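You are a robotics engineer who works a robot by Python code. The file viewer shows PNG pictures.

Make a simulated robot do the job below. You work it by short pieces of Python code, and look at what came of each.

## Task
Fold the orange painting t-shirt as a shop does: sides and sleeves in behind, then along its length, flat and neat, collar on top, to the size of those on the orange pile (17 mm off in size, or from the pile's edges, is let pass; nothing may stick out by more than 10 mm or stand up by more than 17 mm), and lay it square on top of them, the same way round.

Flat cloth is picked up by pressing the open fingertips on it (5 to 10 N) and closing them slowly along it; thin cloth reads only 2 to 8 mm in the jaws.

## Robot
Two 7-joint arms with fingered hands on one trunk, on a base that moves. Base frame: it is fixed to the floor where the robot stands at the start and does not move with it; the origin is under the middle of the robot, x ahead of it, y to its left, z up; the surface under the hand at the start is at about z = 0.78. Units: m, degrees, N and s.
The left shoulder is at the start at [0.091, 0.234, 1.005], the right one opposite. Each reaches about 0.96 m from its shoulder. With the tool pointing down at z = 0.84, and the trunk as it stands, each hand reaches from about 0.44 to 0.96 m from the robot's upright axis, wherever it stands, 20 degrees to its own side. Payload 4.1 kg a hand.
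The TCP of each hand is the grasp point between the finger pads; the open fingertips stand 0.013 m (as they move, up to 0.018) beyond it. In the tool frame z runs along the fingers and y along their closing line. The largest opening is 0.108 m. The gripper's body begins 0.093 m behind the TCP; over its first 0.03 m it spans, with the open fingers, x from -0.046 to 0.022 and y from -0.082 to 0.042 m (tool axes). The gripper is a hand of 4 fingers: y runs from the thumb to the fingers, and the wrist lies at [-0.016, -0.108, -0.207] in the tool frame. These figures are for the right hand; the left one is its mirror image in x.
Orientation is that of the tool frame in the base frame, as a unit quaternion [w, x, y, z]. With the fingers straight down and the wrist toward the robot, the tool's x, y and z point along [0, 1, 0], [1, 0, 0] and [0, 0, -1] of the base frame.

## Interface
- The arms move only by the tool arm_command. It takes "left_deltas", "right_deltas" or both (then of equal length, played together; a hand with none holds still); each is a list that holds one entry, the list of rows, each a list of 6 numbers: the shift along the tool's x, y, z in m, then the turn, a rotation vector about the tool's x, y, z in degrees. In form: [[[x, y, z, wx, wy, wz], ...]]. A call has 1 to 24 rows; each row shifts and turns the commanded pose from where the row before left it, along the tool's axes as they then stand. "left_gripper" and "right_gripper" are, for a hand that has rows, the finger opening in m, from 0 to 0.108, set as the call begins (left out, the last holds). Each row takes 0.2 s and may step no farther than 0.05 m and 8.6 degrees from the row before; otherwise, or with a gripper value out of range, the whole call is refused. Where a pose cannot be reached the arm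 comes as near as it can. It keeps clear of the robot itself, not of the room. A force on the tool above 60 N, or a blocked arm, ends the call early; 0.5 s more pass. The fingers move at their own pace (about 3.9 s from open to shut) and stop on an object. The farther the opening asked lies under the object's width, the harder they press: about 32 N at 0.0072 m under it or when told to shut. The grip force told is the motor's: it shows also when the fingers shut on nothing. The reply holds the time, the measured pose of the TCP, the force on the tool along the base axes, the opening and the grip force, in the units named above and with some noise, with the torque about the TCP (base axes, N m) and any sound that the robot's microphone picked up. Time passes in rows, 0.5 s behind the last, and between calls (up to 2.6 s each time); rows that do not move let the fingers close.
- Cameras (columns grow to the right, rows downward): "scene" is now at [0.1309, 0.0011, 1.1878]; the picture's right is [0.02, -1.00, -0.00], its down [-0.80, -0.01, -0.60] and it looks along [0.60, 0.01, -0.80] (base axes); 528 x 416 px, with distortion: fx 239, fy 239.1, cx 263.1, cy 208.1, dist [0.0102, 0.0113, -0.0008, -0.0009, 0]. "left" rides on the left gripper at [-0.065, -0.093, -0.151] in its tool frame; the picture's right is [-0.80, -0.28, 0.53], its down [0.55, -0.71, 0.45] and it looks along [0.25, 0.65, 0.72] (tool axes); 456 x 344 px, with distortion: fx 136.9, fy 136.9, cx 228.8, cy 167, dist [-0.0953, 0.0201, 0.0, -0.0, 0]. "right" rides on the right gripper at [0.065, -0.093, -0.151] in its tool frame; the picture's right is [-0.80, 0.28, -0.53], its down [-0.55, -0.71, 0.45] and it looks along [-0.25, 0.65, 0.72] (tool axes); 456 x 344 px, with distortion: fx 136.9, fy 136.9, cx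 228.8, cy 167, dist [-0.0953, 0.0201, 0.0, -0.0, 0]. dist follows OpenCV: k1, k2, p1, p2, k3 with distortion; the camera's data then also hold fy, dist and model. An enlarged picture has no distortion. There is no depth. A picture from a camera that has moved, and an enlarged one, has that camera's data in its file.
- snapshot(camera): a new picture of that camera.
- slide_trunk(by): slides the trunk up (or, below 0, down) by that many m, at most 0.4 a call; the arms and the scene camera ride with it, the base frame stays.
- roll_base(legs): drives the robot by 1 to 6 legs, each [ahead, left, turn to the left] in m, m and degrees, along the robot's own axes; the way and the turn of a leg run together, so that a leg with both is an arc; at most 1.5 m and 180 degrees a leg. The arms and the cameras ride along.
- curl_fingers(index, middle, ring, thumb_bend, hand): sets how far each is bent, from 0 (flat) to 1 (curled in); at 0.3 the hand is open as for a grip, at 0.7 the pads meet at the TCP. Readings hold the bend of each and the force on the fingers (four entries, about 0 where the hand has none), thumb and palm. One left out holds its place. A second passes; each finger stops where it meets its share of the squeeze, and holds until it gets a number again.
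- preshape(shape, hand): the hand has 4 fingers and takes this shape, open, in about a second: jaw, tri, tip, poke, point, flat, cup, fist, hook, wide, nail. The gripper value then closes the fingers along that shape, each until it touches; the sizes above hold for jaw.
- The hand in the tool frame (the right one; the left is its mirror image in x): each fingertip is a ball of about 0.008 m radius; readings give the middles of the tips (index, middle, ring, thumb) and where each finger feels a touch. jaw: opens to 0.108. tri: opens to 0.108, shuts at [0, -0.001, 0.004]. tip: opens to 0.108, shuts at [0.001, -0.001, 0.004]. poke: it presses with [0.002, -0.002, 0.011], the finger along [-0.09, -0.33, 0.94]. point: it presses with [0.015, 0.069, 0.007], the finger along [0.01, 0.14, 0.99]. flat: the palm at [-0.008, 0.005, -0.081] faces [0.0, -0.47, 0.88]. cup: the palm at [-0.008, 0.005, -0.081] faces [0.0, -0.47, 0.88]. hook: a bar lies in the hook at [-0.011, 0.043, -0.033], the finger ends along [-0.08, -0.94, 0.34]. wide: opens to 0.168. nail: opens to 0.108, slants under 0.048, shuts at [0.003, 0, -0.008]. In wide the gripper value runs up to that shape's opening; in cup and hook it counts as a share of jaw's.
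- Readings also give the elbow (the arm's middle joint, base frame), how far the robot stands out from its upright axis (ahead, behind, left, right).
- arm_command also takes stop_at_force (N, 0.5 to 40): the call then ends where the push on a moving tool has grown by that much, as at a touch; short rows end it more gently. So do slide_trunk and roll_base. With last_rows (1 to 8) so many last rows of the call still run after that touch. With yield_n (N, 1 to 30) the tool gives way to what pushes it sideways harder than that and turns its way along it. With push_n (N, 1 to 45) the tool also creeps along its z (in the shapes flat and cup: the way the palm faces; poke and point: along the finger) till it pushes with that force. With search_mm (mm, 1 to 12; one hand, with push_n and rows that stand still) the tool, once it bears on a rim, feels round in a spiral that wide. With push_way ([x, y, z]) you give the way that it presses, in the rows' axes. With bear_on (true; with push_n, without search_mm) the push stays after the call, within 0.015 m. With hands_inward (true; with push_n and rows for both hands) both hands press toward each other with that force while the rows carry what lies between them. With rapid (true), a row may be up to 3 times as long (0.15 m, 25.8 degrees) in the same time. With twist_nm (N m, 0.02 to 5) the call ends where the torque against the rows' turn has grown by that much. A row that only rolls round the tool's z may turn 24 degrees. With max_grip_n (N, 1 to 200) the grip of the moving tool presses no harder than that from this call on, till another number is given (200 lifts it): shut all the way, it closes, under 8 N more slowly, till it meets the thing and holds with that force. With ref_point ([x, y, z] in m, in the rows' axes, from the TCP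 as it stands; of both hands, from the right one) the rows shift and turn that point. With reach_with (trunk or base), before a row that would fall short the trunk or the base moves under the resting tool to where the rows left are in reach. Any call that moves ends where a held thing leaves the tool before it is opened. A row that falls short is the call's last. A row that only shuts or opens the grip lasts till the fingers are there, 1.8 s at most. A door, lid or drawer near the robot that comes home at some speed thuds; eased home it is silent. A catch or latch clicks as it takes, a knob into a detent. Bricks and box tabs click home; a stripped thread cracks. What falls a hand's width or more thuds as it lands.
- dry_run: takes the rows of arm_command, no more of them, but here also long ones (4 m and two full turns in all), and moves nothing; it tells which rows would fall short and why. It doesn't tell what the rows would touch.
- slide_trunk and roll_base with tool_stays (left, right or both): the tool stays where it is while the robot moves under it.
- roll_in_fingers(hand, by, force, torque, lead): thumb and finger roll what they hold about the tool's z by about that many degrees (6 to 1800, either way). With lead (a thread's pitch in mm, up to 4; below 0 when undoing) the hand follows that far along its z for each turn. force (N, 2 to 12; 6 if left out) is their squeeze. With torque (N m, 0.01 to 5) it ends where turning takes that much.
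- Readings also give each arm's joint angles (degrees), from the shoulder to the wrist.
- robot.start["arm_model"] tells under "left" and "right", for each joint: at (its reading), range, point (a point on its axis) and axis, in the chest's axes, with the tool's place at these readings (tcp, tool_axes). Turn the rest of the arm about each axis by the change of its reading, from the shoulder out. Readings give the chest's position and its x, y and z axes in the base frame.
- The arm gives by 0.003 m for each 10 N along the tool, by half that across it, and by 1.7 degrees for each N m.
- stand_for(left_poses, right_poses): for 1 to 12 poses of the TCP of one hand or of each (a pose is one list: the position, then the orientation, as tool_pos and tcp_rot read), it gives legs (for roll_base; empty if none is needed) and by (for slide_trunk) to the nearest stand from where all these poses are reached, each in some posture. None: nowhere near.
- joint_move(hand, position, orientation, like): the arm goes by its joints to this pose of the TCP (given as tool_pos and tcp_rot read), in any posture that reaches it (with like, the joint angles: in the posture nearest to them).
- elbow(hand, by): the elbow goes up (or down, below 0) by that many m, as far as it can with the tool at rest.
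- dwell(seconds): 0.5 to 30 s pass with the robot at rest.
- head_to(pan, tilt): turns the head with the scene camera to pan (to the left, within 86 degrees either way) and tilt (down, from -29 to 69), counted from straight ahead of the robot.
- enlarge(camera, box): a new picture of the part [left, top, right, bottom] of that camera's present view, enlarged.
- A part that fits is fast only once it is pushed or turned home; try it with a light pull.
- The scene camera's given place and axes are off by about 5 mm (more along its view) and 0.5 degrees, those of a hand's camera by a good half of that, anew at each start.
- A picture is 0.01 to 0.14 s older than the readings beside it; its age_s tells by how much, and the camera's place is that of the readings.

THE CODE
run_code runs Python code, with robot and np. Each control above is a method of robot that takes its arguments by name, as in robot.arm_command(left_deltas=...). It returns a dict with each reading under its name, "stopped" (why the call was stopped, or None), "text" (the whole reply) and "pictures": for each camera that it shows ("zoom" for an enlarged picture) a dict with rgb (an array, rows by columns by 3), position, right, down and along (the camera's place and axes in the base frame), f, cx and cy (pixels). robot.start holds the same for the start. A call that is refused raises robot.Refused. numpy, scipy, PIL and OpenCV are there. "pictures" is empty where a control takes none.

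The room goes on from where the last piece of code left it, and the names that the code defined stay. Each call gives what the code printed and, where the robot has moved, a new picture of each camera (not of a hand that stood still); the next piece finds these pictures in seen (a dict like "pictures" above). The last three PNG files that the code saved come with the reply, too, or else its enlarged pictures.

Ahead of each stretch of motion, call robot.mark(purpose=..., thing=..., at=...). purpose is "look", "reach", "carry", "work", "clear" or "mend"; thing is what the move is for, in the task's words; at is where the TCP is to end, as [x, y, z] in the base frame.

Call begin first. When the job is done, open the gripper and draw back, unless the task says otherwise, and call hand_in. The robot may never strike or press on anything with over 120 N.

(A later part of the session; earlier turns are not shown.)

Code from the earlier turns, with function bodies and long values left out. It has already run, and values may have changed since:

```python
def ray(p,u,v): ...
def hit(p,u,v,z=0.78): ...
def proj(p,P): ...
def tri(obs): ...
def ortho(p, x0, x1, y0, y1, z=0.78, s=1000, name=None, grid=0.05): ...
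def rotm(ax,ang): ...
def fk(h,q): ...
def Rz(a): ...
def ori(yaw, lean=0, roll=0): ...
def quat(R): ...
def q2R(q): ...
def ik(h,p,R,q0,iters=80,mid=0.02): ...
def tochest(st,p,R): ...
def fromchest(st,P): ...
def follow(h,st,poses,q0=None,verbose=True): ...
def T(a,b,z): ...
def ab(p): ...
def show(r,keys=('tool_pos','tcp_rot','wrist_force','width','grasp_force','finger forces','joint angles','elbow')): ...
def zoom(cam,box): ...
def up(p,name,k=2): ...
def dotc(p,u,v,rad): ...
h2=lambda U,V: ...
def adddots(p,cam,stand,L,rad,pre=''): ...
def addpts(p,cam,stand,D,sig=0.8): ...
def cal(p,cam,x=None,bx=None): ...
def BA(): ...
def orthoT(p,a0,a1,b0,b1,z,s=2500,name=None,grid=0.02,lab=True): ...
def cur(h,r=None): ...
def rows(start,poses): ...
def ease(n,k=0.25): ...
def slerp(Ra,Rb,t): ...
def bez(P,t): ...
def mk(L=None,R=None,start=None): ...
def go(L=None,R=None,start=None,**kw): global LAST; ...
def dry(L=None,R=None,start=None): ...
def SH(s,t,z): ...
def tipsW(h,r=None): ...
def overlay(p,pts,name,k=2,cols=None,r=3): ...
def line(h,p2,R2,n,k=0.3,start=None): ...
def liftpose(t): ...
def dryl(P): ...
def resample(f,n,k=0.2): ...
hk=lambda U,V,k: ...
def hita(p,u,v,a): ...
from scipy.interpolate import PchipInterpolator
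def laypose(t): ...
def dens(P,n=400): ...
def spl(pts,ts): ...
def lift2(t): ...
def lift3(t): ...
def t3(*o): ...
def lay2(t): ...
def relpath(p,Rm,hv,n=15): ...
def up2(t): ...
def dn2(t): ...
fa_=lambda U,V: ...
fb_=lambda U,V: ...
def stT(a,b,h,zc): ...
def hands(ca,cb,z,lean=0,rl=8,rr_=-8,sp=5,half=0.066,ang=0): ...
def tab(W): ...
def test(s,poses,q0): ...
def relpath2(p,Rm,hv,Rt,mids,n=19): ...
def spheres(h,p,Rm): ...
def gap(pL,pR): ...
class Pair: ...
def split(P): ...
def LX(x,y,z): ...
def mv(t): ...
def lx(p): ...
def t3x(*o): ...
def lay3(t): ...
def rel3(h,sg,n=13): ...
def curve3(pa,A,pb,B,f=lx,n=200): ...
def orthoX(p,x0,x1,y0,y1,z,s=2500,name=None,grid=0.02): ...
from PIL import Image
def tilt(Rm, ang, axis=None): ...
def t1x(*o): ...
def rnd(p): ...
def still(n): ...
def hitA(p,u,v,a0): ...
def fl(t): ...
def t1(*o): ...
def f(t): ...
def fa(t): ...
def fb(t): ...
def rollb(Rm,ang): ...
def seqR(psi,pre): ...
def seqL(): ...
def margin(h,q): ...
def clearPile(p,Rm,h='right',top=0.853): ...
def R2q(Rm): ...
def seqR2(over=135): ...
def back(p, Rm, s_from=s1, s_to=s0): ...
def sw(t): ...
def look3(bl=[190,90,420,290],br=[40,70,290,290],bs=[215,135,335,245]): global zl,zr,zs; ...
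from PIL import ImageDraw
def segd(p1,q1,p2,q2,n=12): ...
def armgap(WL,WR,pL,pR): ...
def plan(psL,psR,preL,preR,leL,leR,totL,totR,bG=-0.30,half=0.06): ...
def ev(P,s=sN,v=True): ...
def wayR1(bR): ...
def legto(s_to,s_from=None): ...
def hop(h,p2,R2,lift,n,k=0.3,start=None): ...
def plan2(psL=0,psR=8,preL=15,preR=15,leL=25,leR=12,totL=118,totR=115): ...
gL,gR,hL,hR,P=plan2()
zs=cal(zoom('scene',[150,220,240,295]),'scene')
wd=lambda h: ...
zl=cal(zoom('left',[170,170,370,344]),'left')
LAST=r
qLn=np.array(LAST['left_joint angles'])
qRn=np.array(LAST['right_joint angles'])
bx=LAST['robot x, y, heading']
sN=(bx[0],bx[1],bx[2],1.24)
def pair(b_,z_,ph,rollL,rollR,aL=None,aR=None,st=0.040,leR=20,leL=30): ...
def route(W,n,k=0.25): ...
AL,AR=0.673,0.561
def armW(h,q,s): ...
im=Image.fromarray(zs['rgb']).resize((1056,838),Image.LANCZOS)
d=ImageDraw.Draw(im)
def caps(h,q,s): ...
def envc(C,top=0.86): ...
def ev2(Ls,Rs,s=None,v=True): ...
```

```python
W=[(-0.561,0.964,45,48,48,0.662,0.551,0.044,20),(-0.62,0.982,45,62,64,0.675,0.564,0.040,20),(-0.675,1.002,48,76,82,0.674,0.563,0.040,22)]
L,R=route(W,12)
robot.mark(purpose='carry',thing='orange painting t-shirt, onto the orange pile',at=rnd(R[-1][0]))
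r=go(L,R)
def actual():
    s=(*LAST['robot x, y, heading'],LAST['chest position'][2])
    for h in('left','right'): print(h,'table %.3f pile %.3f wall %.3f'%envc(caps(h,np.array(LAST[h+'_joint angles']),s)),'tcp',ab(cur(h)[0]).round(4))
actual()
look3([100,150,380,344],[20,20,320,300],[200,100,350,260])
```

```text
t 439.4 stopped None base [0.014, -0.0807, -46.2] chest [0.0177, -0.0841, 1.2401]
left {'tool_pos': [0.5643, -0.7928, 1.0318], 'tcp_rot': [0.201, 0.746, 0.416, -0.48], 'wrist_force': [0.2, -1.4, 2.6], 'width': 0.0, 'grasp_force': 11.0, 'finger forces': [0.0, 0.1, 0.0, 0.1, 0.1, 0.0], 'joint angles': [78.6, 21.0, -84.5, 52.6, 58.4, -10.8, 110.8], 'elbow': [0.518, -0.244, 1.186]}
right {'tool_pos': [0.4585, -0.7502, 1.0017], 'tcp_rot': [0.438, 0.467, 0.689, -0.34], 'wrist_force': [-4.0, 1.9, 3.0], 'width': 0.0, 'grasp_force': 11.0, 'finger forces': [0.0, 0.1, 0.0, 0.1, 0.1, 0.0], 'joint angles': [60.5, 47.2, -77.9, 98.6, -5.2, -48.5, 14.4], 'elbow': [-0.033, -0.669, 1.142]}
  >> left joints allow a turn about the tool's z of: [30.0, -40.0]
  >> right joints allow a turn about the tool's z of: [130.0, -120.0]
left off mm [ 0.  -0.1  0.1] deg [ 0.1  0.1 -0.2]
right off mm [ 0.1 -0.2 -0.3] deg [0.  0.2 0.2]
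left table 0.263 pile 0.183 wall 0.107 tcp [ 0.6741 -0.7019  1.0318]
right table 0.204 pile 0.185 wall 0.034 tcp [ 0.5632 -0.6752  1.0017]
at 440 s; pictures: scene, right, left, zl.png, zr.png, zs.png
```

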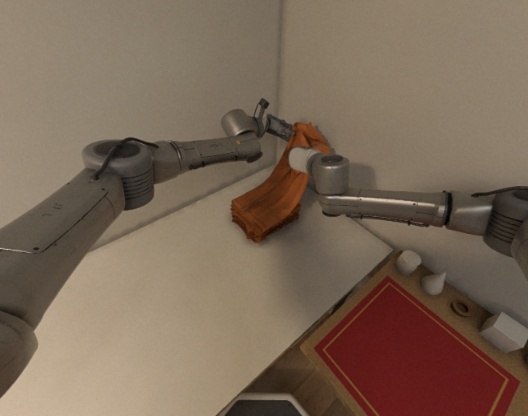

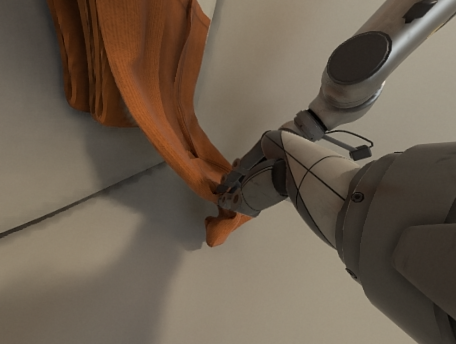

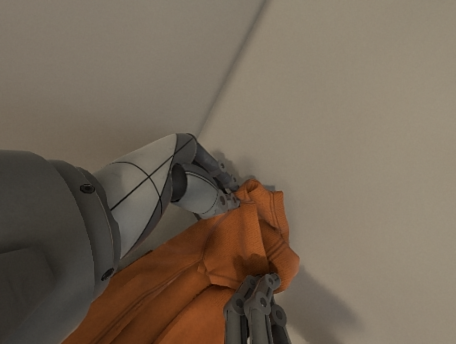

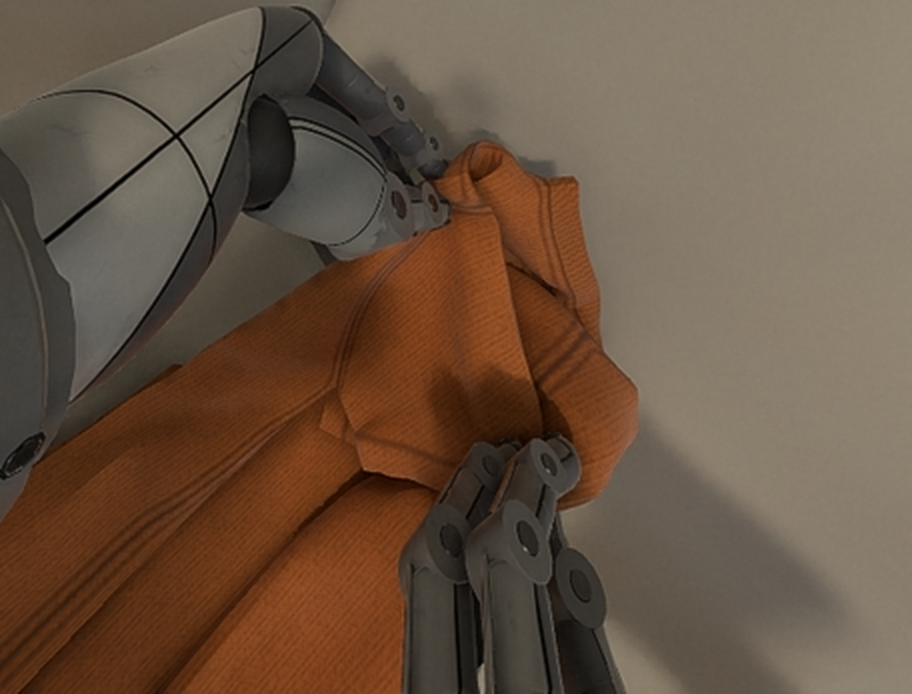

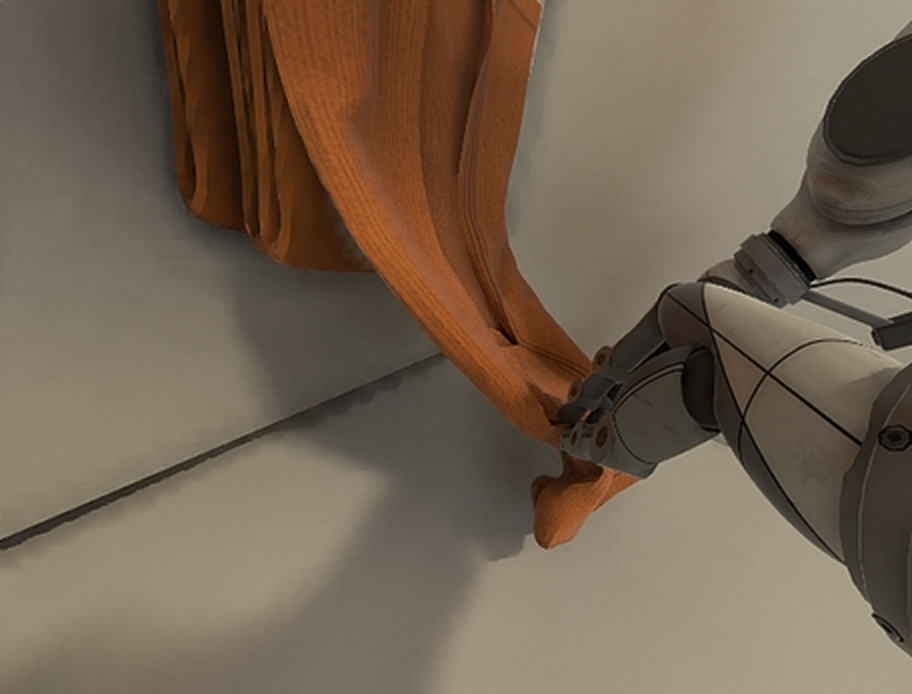

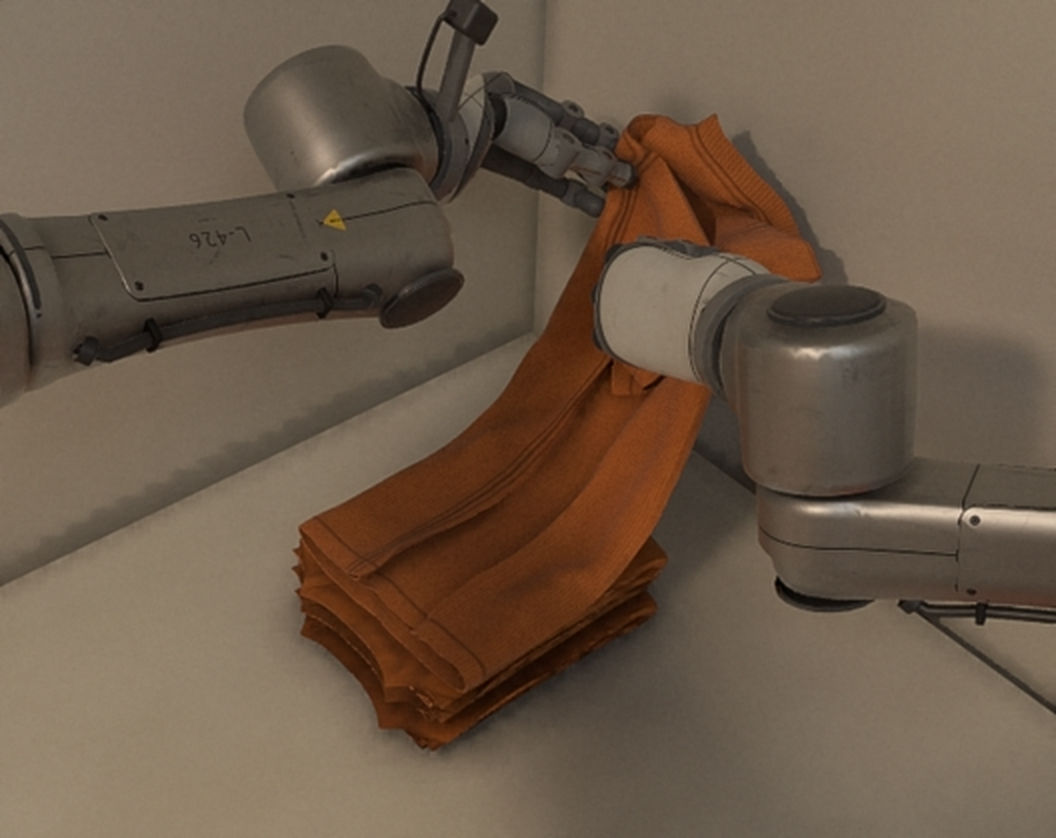

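```python
zs=cal(zoom('scene',[225,180,305,248]),'scene');up(zs,'zs.png',2)
zr=cal(zoom('right',[50,0,230,140]),'right');up(zr,'zr.png',2)
orthoT(zs,0.47,0.73,-0.68,-0.38,0.848,3000,'o.png')
```

```text
at 440 s; pictures: zs.png, zr.png, o.png
```

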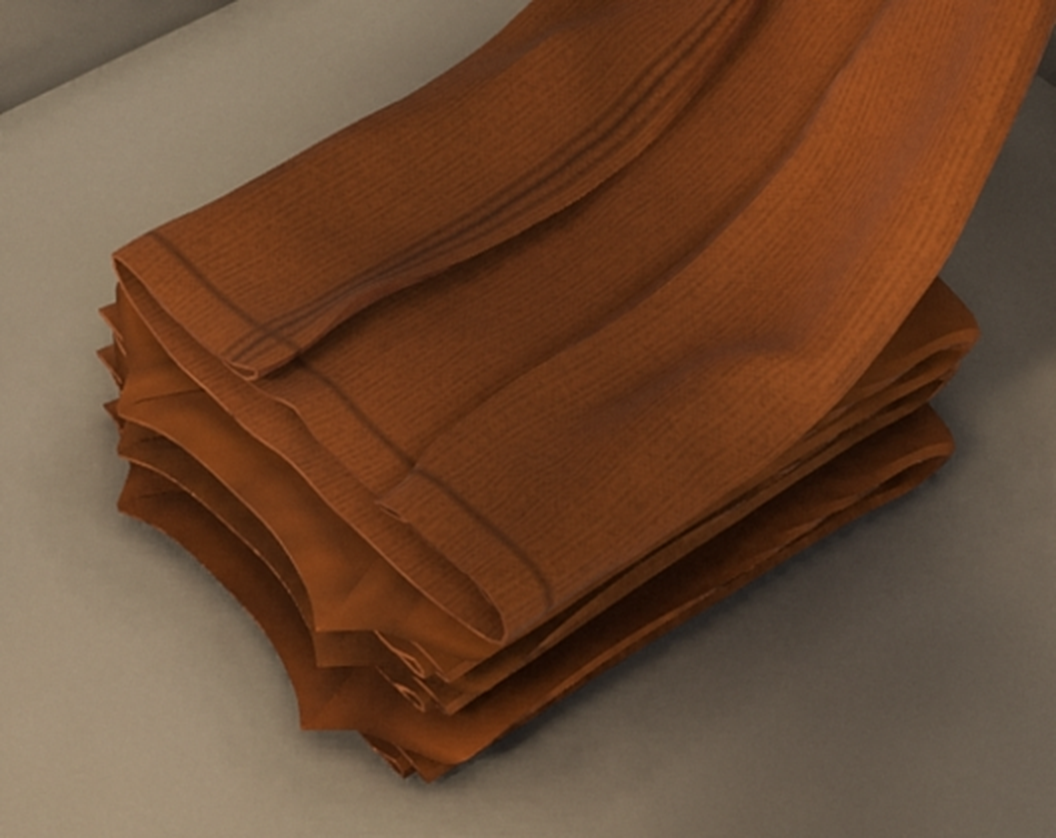

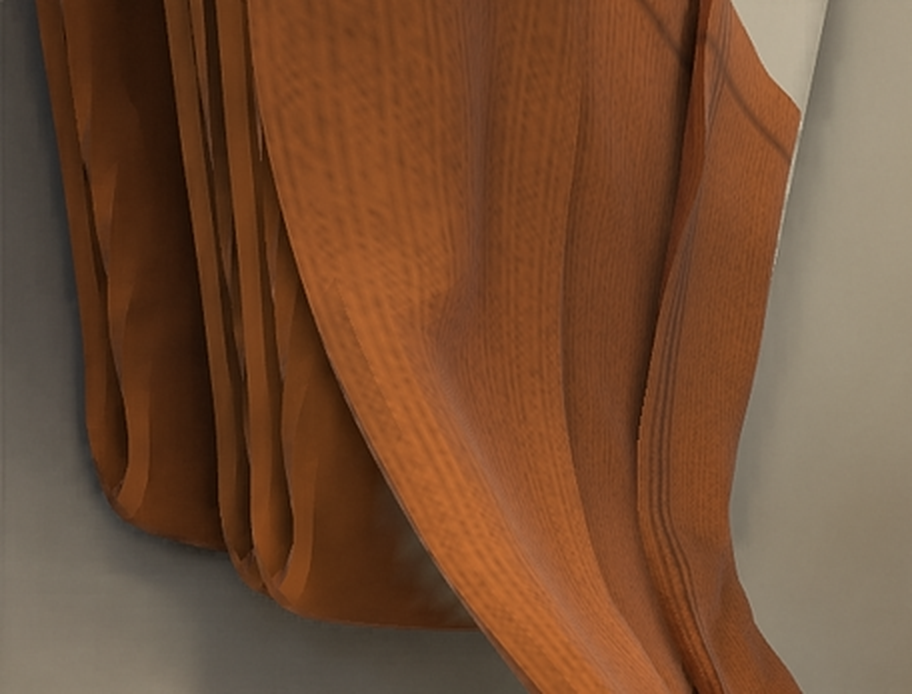

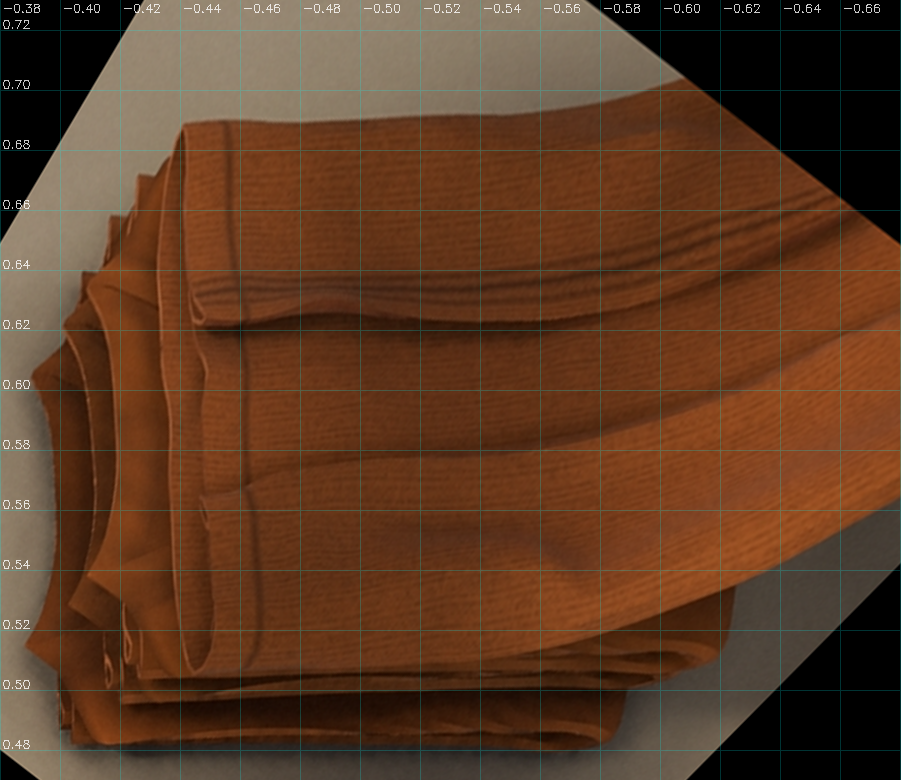

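```python
look3([200,150,330,320],[180,170,280,260],[275,112,340,172])
```

```text
at 440 s; pictures: zl.png, zr.png, zs.png
```

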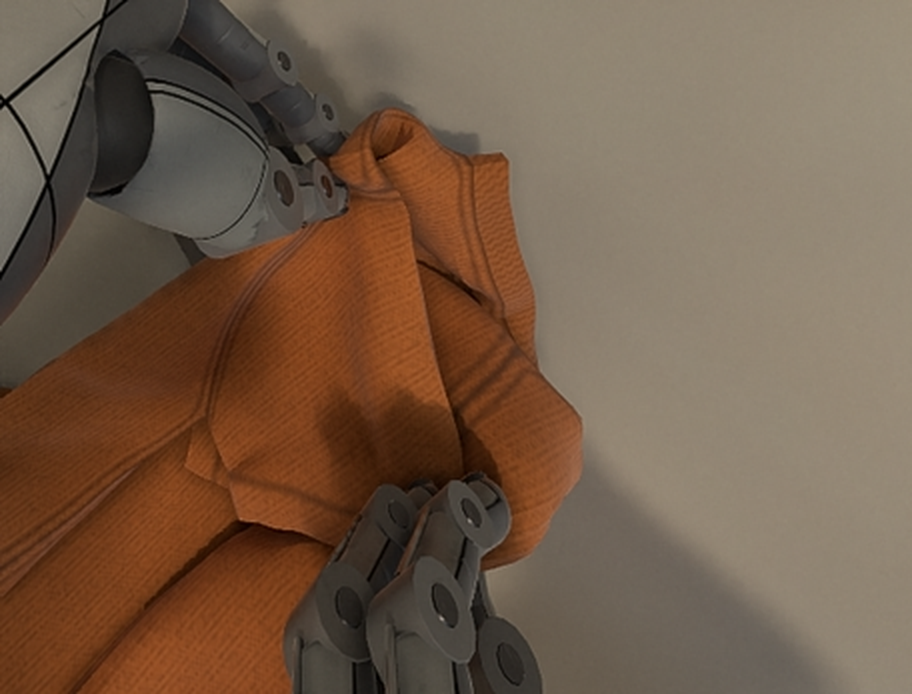

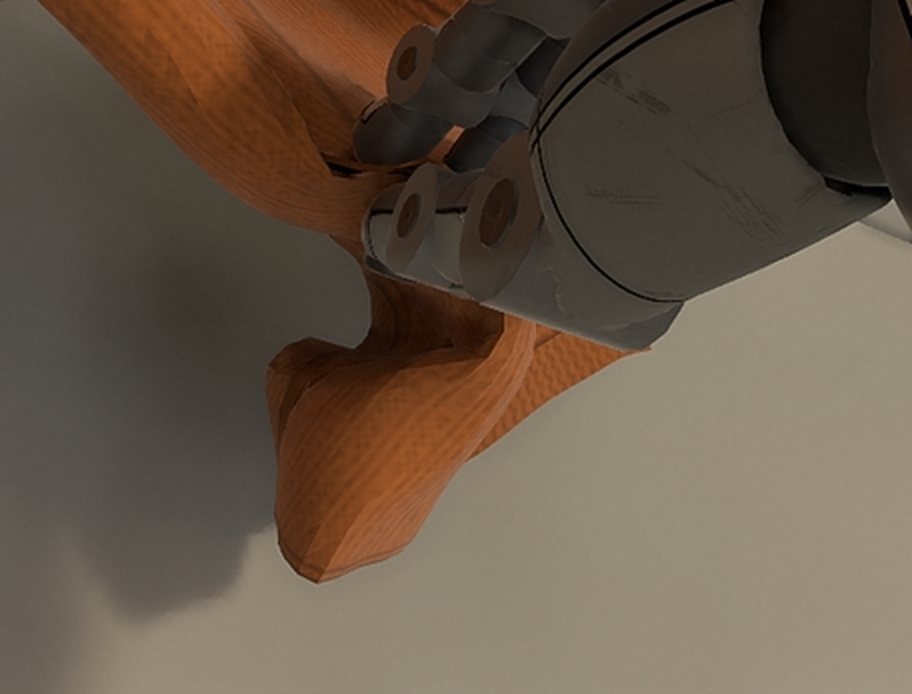

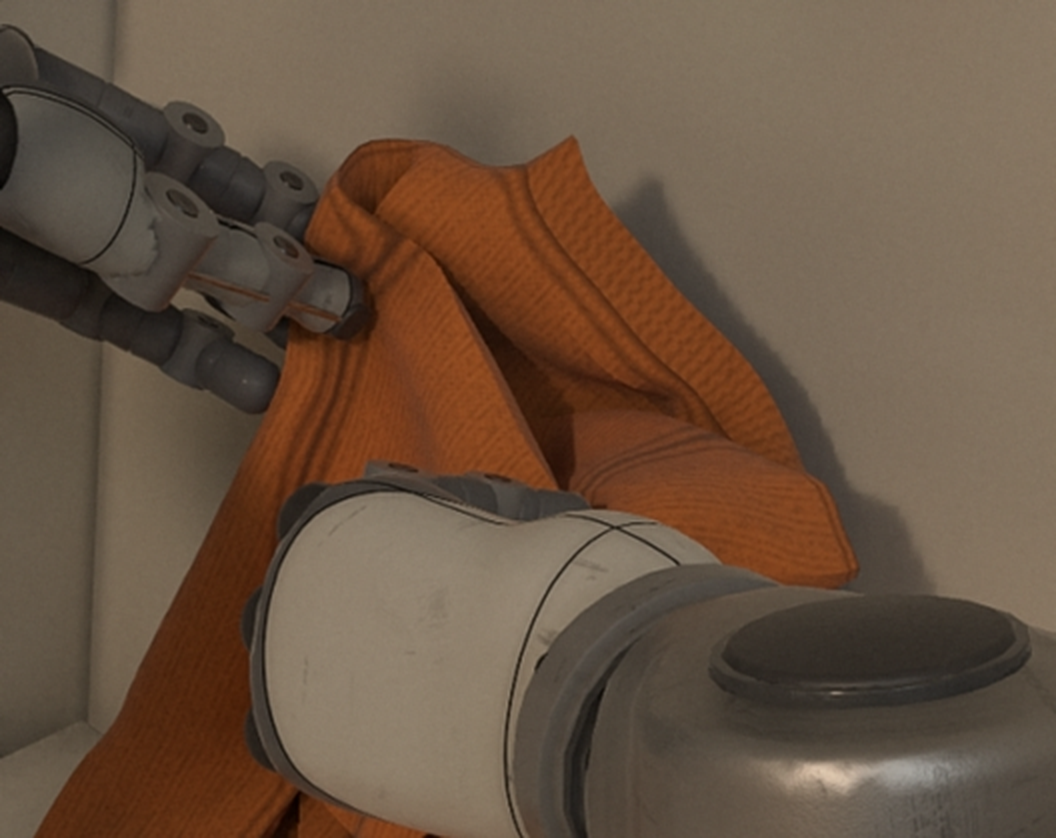

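```python
import time, inspect
for h in ('left','right'):
    p,R=cur(h); print(h, np.round(ab(p),3), np.round(R,2))
from PIL import Image
for c in ('scene','left','right'):
    s=robot.snapshot(camera=c)
    im=s['pictures'][c]['rgb']
    Image.fromarray(im).resize((im.shape[1]*2,im.shape[0]*2),Image.LANCZOS).save(f'/tmp/{c}_now.png')
```

```text
left [ 0.674 -0.702  1.032] [[ 0.19  0.81 -0.55]
 [ 0.43 -0.57 -0.7 ]
 [-0.88 -0.1  -0.46]]
right [ 0.563 -0.675  1.002] [[-0.18  0.94  0.29]
 [ 0.35  0.33 -0.88]
 [-0.92 -0.06 -0.39]]
at 440 s; pictures: scene_now.png, left_now.png, right_now.png
```

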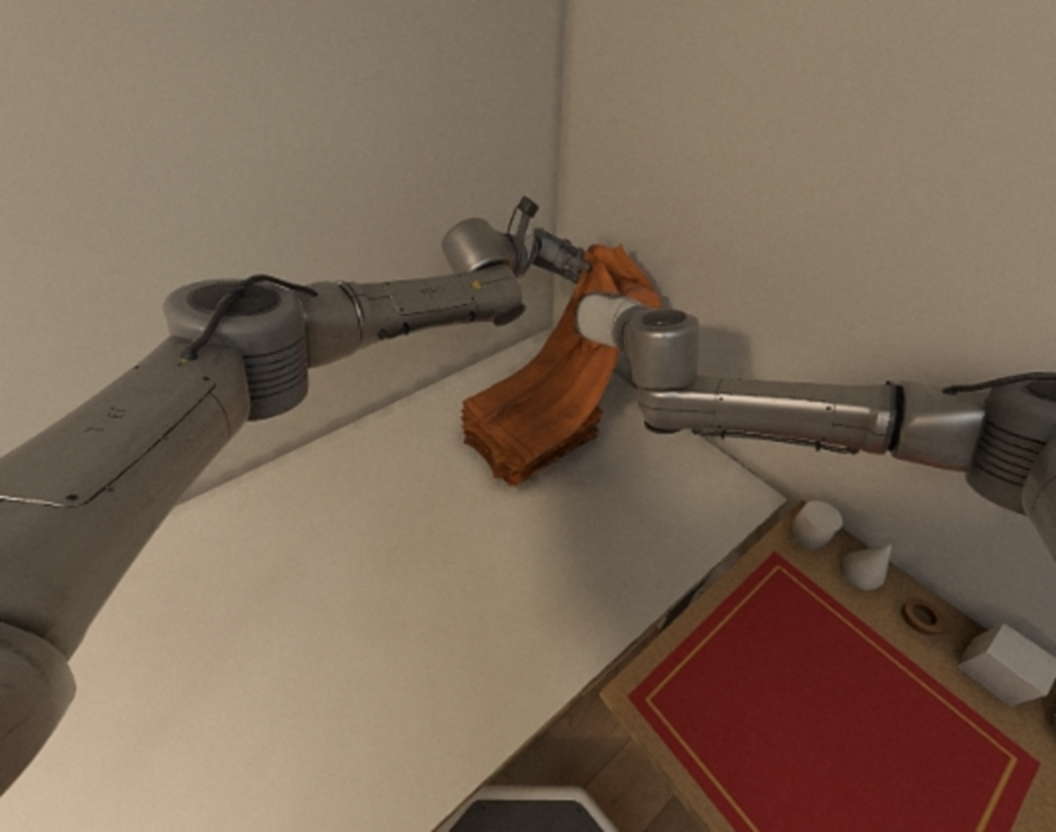

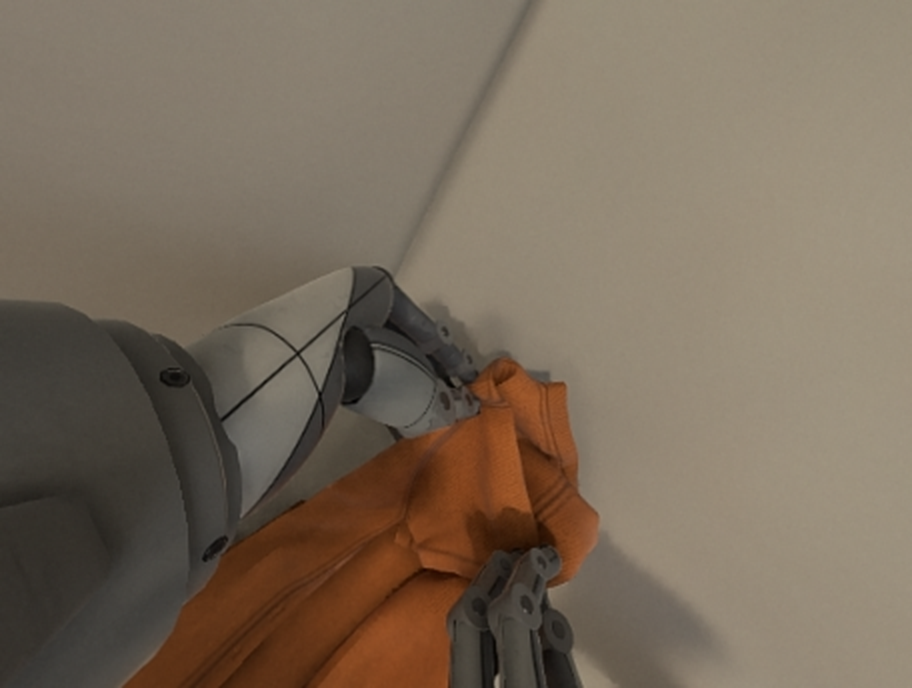

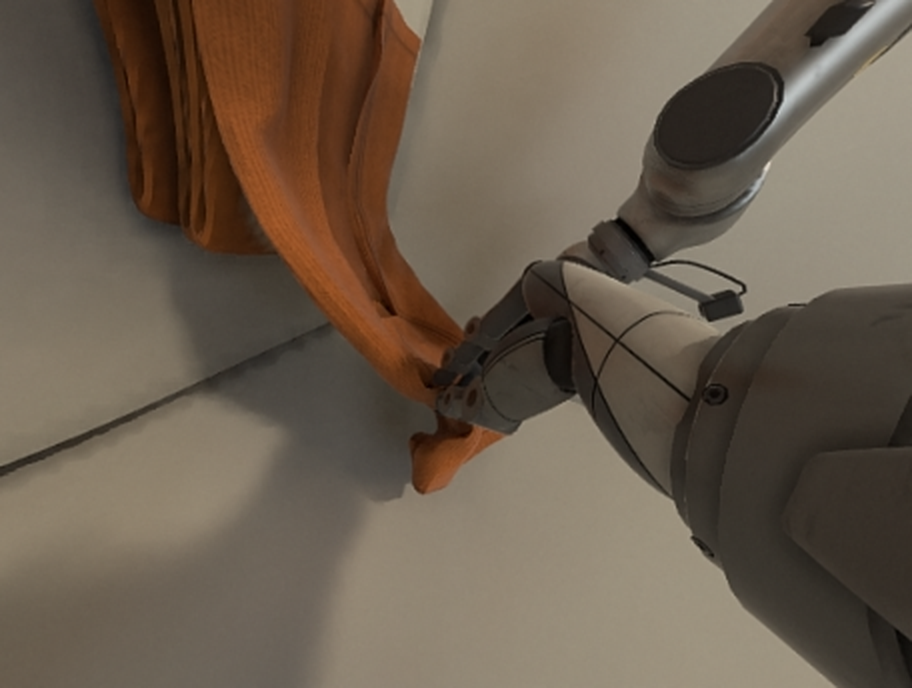

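```python
W=[(-0.675,1.002,48,76,82,0.674,0.563,0.040,22),
(-0.668,0.967,75,88,100,0.671,0.560,0.040,35),
(-0.63,0.962,97,100,125,0.669,0.557,0.040,48),
(-0.585,0.947,123,108,150,0.667,0.555,0.040,55),
(-0.55,0.920,150,112,165,0.667,0.555,0.040,58)]
L,R=route(W,22)
ev2(L,R)
dry(L,R)
actual()
```

```text
l [ 0.674 -0.701  1.031] e0.000 m37 arm tb 0.271 pl 0.201 wl 0.106 hand 0.178 | r [ 0.563 -0.675  1.001] e0.000 m45 arm tb 0.200 pl 0.177 wl 0.056 hand 0.161 | gap 0.051
l [ 0.674 -0.7    1.028] e0.000 m35 arm tb 0.254 pl 0.195 wl 0.107 hand 0.174 | r [ 0.563 -0.675  0.997] e0.000 m46 arm tb 0.196 pl 0.172 wl 0.072 hand 0.156 | gap 0.051
l [ 0.673 -0.698  1.024] e0.000 m34 arm tb 0.243 pl 0.186 wl 0.107 hand 0.166 | r [ 0.562 -0.675  0.991] e0.000 m46 arm tb 0.181 pl 0.166 wl 0.084 hand 0.147 | gap 0.051
l [ 0.673 -0.694  1.018] e0.000 m34 arm tb 0.231 pl 0.173 wl 0.108 hand 0.156 | r [ 0.562 -0.674  0.983] e0.000 m47 arm tb 0.166 pl 0.159 wl 0.092 hand 0.136 | gap 0.051
l [ 0.672 -0.688  1.011] e0.000 m34 arm tb 0.218 pl 0.159 wl 0.108 hand 0.144 | r [ 0.561 -0.672  0.975] e0.000 m48 arm tb 0.155 pl 0.153 wl 0.098 hand 0.123 | gap 0.051
l [ 0.671 -0.681  1.006] e0.000 m34 arm tb 0.204 pl 0.144 wl 0.109 hand 0.133 | r [ 0.56  -0.669  0.968] e0.000 m49 arm tb 0.139 pl 0.149 wl 0.101 hand 0.112 | gap 0.052
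l [ 0.671 -0.672  1.005] e0.000 m35 arm tb 0.193 pl 0.133 wl 0.110 hand 0.126 | r [ 0.559 -0.665  0.966] e0.000 m50 arm tb 0.129 pl 0.150 wl 0.101 hand 0.105 | gap 0.052
l [ 0.67  -0.66   1.004] e0.000 m36 arm tb 0.181 pl 0.123 wl 0.110 hand 0.120 | r [ 0.559 -0.656  0.965] e0.000 m50 arm tb 0.121 pl 0.149 wl 0.100 hand 0.100 | gap 0.053
l [ 0.67  -0.647  1.004] e0.000 m37 arm tb 0.170 pl 0.110 wl 0.111 hand 0.108 | r [ 0.558 -0.646  0.964] e0.000 m49 arm tb 0.114 pl 0.147 wl 0.097 hand 0.096 | gap 0.054
l [ 0.669 -0.633  1.003] e0.000 m39 arm tb 0.161 pl 0.100 wl 0.111 hand 0.097 | r [ 0.557 -0.635  0.963] e0.000 m49 arm tb 0.109 pl 0.145 wl 0.095 hand 0.092 | gap 0.054
l [ 0.669 -0.62   1.001] e0.000 m41 arm tb 0.156 pl 0.091 wl 0.112 hand 0.089 | r [ 0.557 -0.626  0.961] e0.000 m48 arm tb 0.103 pl 0.143 wl 0.095 hand 0.088 | gap 0.055
l [ 0.668 -0.607  0.998] e0.000 m43 arm tb 0.154 pl 0.084 wl 0.113 hand 0.082 | r [ 0.556 -0.617  0.959] e0.000 m48 arm tb 0.097 pl 0.140 wl 0.095 hand 0.083 | gap 0.055
l [ 0.668 -0.594  0.994] e0.000 m45 arm tb 0.145 pl 0.077 wl 0.113 hand 0.076 | r [ 0.556 -0.607  0.956] e0.000 m48 arm tb 0.091 pl 0.136 wl 0.097 hand 0.078 | gap 0.055
l [ 0.667 -0.581  0.989] e0.000 m47 arm tb 0.134 pl 0.068 wl 0.113 hand 0.067 | r [ 0.555 -0.598  0.953] e0.000 m48 arm tb 0.084 pl 0.132 wl 0.099 hand 0.073 | gap 0.056
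l [ 0.667 -0.568  0.983] e0.000 m49 arm tb 0.123 pl 0.060 wl 0.113 hand 0.060 | r [ 0.555 -0.589  0.949] e0.000 m49 arm tb 0.077 pl 0.128 wl 0.101 hand 0.068 | gap 0.056
l [ 0.667 -0.555  0.976] e0.000 m50 arm tb 0.112 pl 0.054 wl 0.113 hand 0.054 | r [ 0.555 -0.579  0.944] e0.000 m49 arm tb 0.069 pl 0.123 wl 0.105 hand 0.062 | gap 0.056
l [ 0.667 -0.543  0.967] e0.000 m52 arm tb 0.098 pl 0.049 wl 0.113 hand 0.049 | r [ 0.555 -0.57   0.938] e0.000 m50 arm tb 0.061 pl 0.118 wl 0.110 hand 0.055 | gap 0.056
l [ 0.667 -0.533  0.958] e0.000 m52 arm tb 0.086 pl 0.047 wl 0.113 hand 0.039 | r [ 0.555 -0.563  0.932] e0.000 m50 arm tb 0.052 pl 0.114 wl 0.114 hand 0.050 | gap 0.057
l [ 0.667 -0.525  0.951] e0.000 m53 arm tb 0.077 pl 0.046 wl 0.113 hand 0.031 | r [ 0.555 -0.557  0.927] e0.000 m51 arm tb 0.046 pl 0.110 wl 0.119 hand 0.045 | gap 0.057
l [ 0.667 -0.52   0.945] e0.000 m53 arm tb 0.070 pl 0.046 wl 0.113 hand 0.025 | r [ 0.555 -0.553  0.923] e0.000 m52 arm tb 0.041 pl 0.108 wl 0.122 hand 0.042 | gap 0.057
l [ 0.667 -0.516  0.941] e0.000 m53 arm tb 0.065 pl 0.046 wl 0.113 hand 0.021 | r [ 0.555 -0.551  0.921] e0.000 m52 arm tb 0.038 pl 0.106 wl 0.124 hand 0.040 | gap 0.057
l [ 0.667 -0.515  0.94 ] e0.000 m53 arm tb 0.064 pl 0.047 wl 0.113 hand 0.020 | r [ 0.555 -0.55   0.92 ] e0.000 m52 arm tb 0.037 pl 0.106 wl 0.125 hand 0.039 | gap 0.057
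every row is in reach
left fingertips at the last pose, as now bent (base frame): [[0.585, -0.614, 0.952], [0.586, -0.617, 0.932], [0.586, -0.613, 0.914], [0.574, -0.606, 0.94]]
right fingertips at the last pose, as now bent (base frame): [[0.47, -0.635, 0.917], [0.479, -0.619, 0.92], [0.48, -0.6, 0.928], [0.467, -0.627, 0.933]]
left table 0.263 pile 0.183 wall 0.107 tcp [ 0.6741 -0.7019  1.0318]
right table 0.204 pile 0.185 wall 0.034 tcp [ 0.5632 -0.6752  1.0017]
at 440 s; pictures: scene
```

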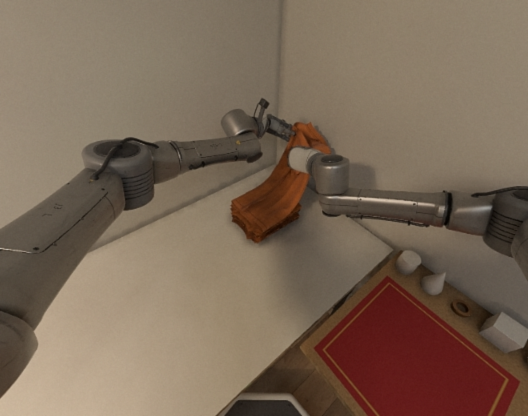

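```python
L,R=route(W[:3],13)
robot.mark(purpose="work",thing="orange painting t-shirt",at=[float(x) for x in R[-1][0]])
r=go(L,R)
actual()
look3(bl=[170,90,420,330],br=[20,20,300,290])
```

```text
t 443.6 stopped None base [0.014, -0.0807, -46.2] chest [0.0174, -0.0837, 1.2408]
left {'tool_pos': [0.5697, -0.7168, 1.0019], 'tcp_rot': [0.341, 0.672, 0.316, -0.577], 'wrist_force': [-2.5, -1.5, 1.3], 'width': 0.0, 'grasp_force': 11.1, 'finger forces': [0.1, 0.1, 0.0, 0.0, 0.0, 0.1], 'joint angles': [48.6, 18.2, -46.9, 61.6, 23.3, 2.6, 105.8], 'elbow': [0.493, -0.157, 1.017]}
right {'tool_pos': [0.459, -0.7049, 0.9618], 'tcp_rot': [0.563, 0.089, 0.654, -0.497], 'wrist_force': [-4.6, 1.8, 3.4], 'width': 0.0, 'grasp_force': 11.3, 'finger forces': [0.0, 0.1, 0.0, 0.0, 0.0, 0.1], 'joint angles': [57.1, 48.1, -87.6, 92.4, -40.0, -34.6, -0.9], 'elbow': [-0.052, -0.666, 1.123]}
  >> left joints allow a turn about the tool's z of: [40.0, -100.0]
  >> right joints allow a turn about the tool's z of: [20.0, -170.0]
left off mm [-0.8 -0.7  0.2] deg [-0.2  0.   0.2]
right off mm [ 0.  -0.3 -0.2] deg [ 0.2 -0.1  0.1]
left table 0.144 pile 0.064 wall 0.113 tcp [ 0.6683 -0.6259  1.0019]
right table 0.117 pile 0.145 wall 0.035 tcp [ 0.557  -0.6303  0.9618]
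at 444 s; pictures: scene, right, left, zl.png, zr.png, zs.png
```

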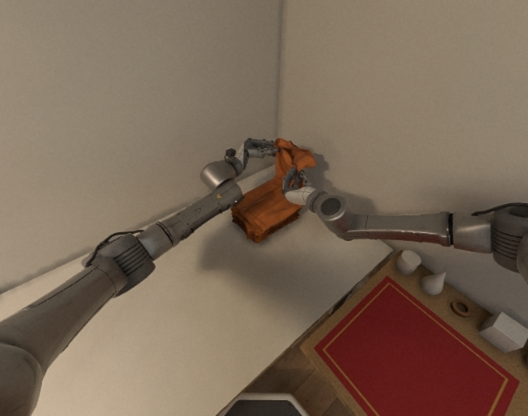

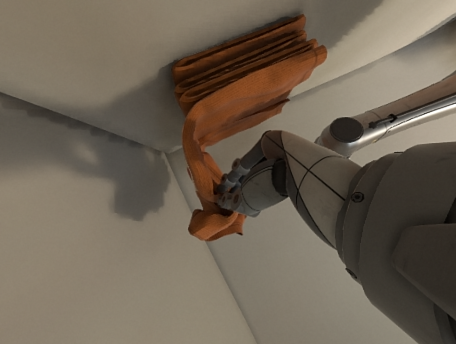

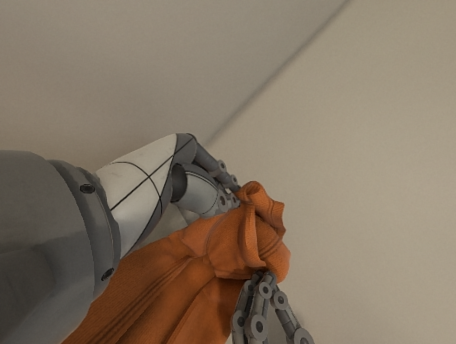

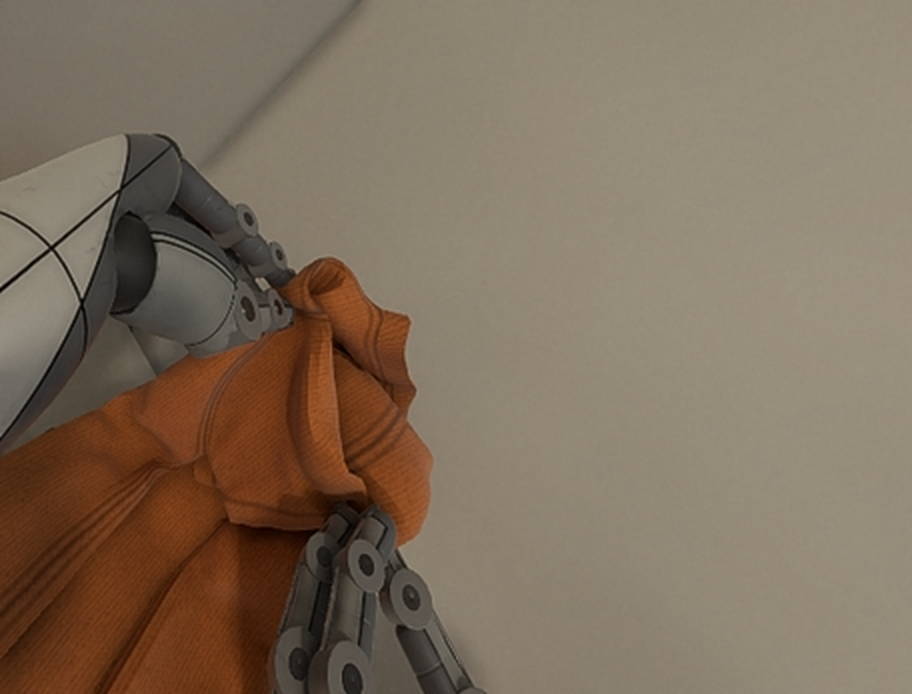

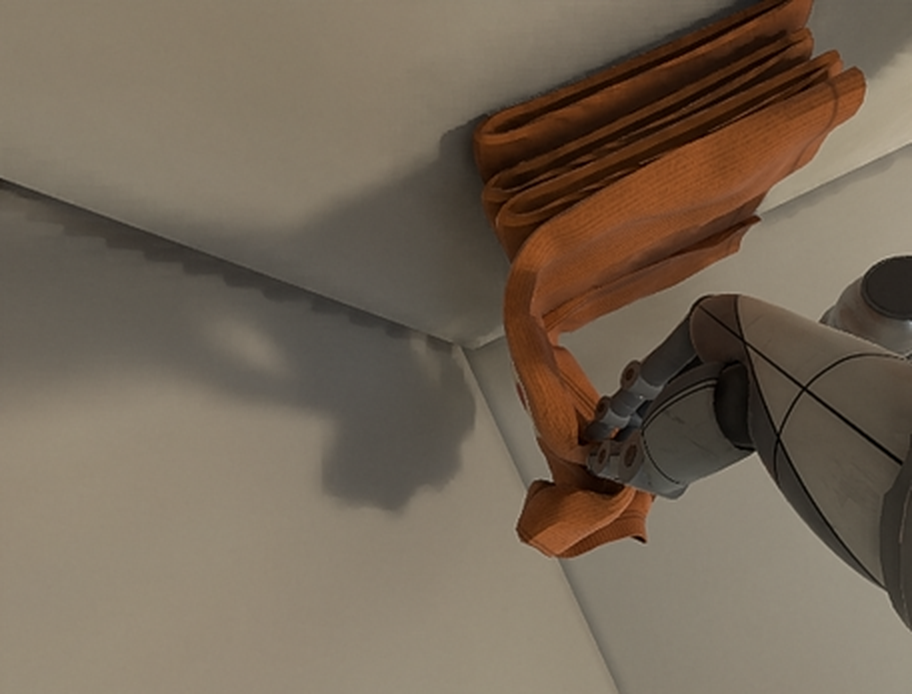

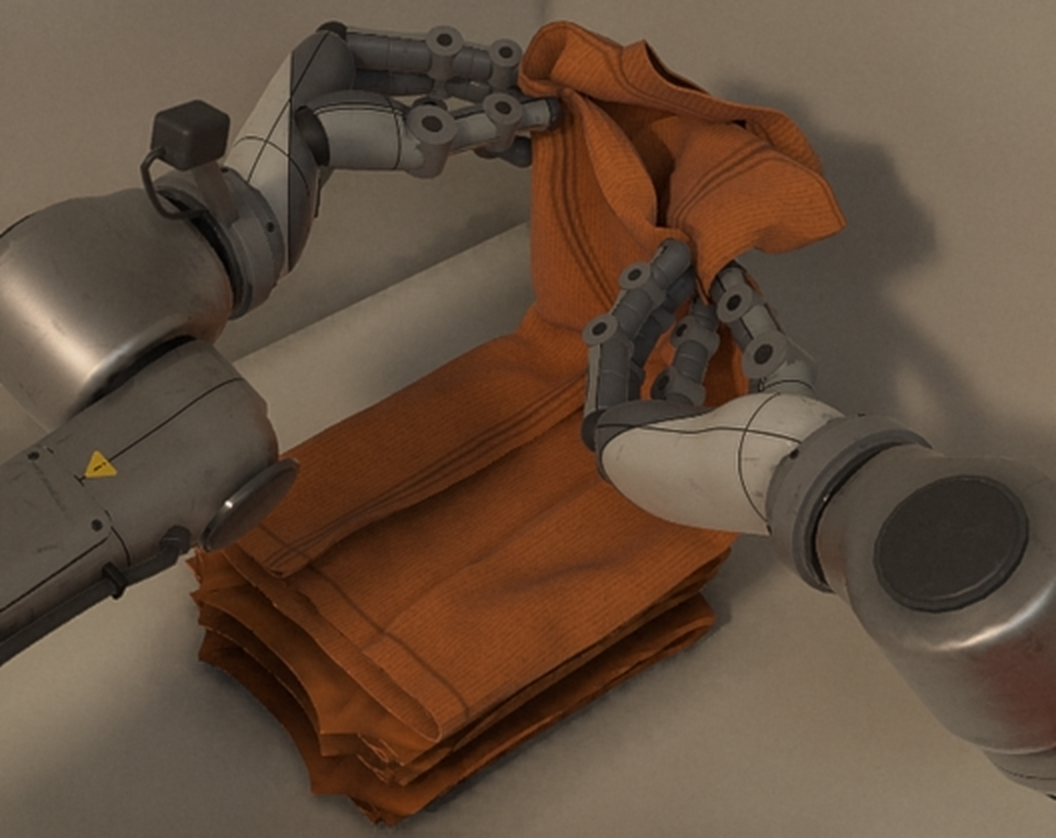

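```python
print(t3((zs,843,228),(zr,522,540)), t3((zs,643,42),(zl,408,318)), t3((zs,843,228),(zl,432,470)))
W2=[W[2],W[3],(-0.562,0.932,140,111,160,0.667,0.555,0.040,57)]
L,R=route(W2,9)
robot.mark(purpose="work",thing="orange painting t-shirt",at=[float(x) for x in R[-1][0]])
r=go(L,R)
actual()
look3(bl=[170,90,420,330],br=[20,20,300,290])
```

```text
(array([ 0.5349, -0.6894,  0.9826]), array([1.6, 1.6])) (array([ 0.6194, -0.642 ,  1.0481]), array([0.5, 0.5])) (array([ 0.5362, -0.6885,  0.9889]), array([6.1, 6.1]))
t 446.0 stopped None base [0.014, -0.0808, -46.2] chest [0.0176, -0.0829, 1.2398]
left {'tool_pos': [0.5829, -0.622, 0.958], 'tcp_rot': [0.395, 0.631, 0.265, -0.613], 'wrist_force': [-2.2, -2.2, 1.5], 'width': 0.0, 'grasp_force': 10.6, 'finger forces': [0.0, 0.1, 0.1, 0.1, 0.0, 0.1], 'joint angles': [35.7, 22.2, -43.1, 67.3, 22.8, 18.0, 101.9], 'elbow': [0.482, -0.08, 0.963]}
right {'tool_pos': [0.4681, -0.636, 0.9321], 'tcp_rot': [-0.512, 0.162, -0.542, 0.645], 'wrist_force': [-3.7, 2.1, 3.3], 'width': 0.0, 'grasp_force': 11.2, 'finger forces': [0.0, 0.1, 0.0, 0.1, 0.0, 0.1], 'joint angles': [63.0, 40.9, -104.0, 93.6, -38.0, -52.0, -30.8], 'elbow': [0.003, -0.656, 1.125]}
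  >> left joints allow a turn about the tool's z of: [40.0, -60.0]
  >> right joints allow a turn about the tool's z of: [160.0, -180.0]
left off mm [0.7 1.1 0.3] deg [ 0.3 -0.  -0.1]
right off mm [1.2 1.  0.1] deg [-0.   0.2 -0.2]
left table 0.064 pile 0.048 wall 0.112 tcp [ 0.6675 -0.5302  0.958 ]
right table 0.072 pile 0.113 wall 0.053 tcp [ 0.556  -0.5608  0.9321]
at 447 s; pictures: scene, right, left, zl.png, zr.png, zs.png
```

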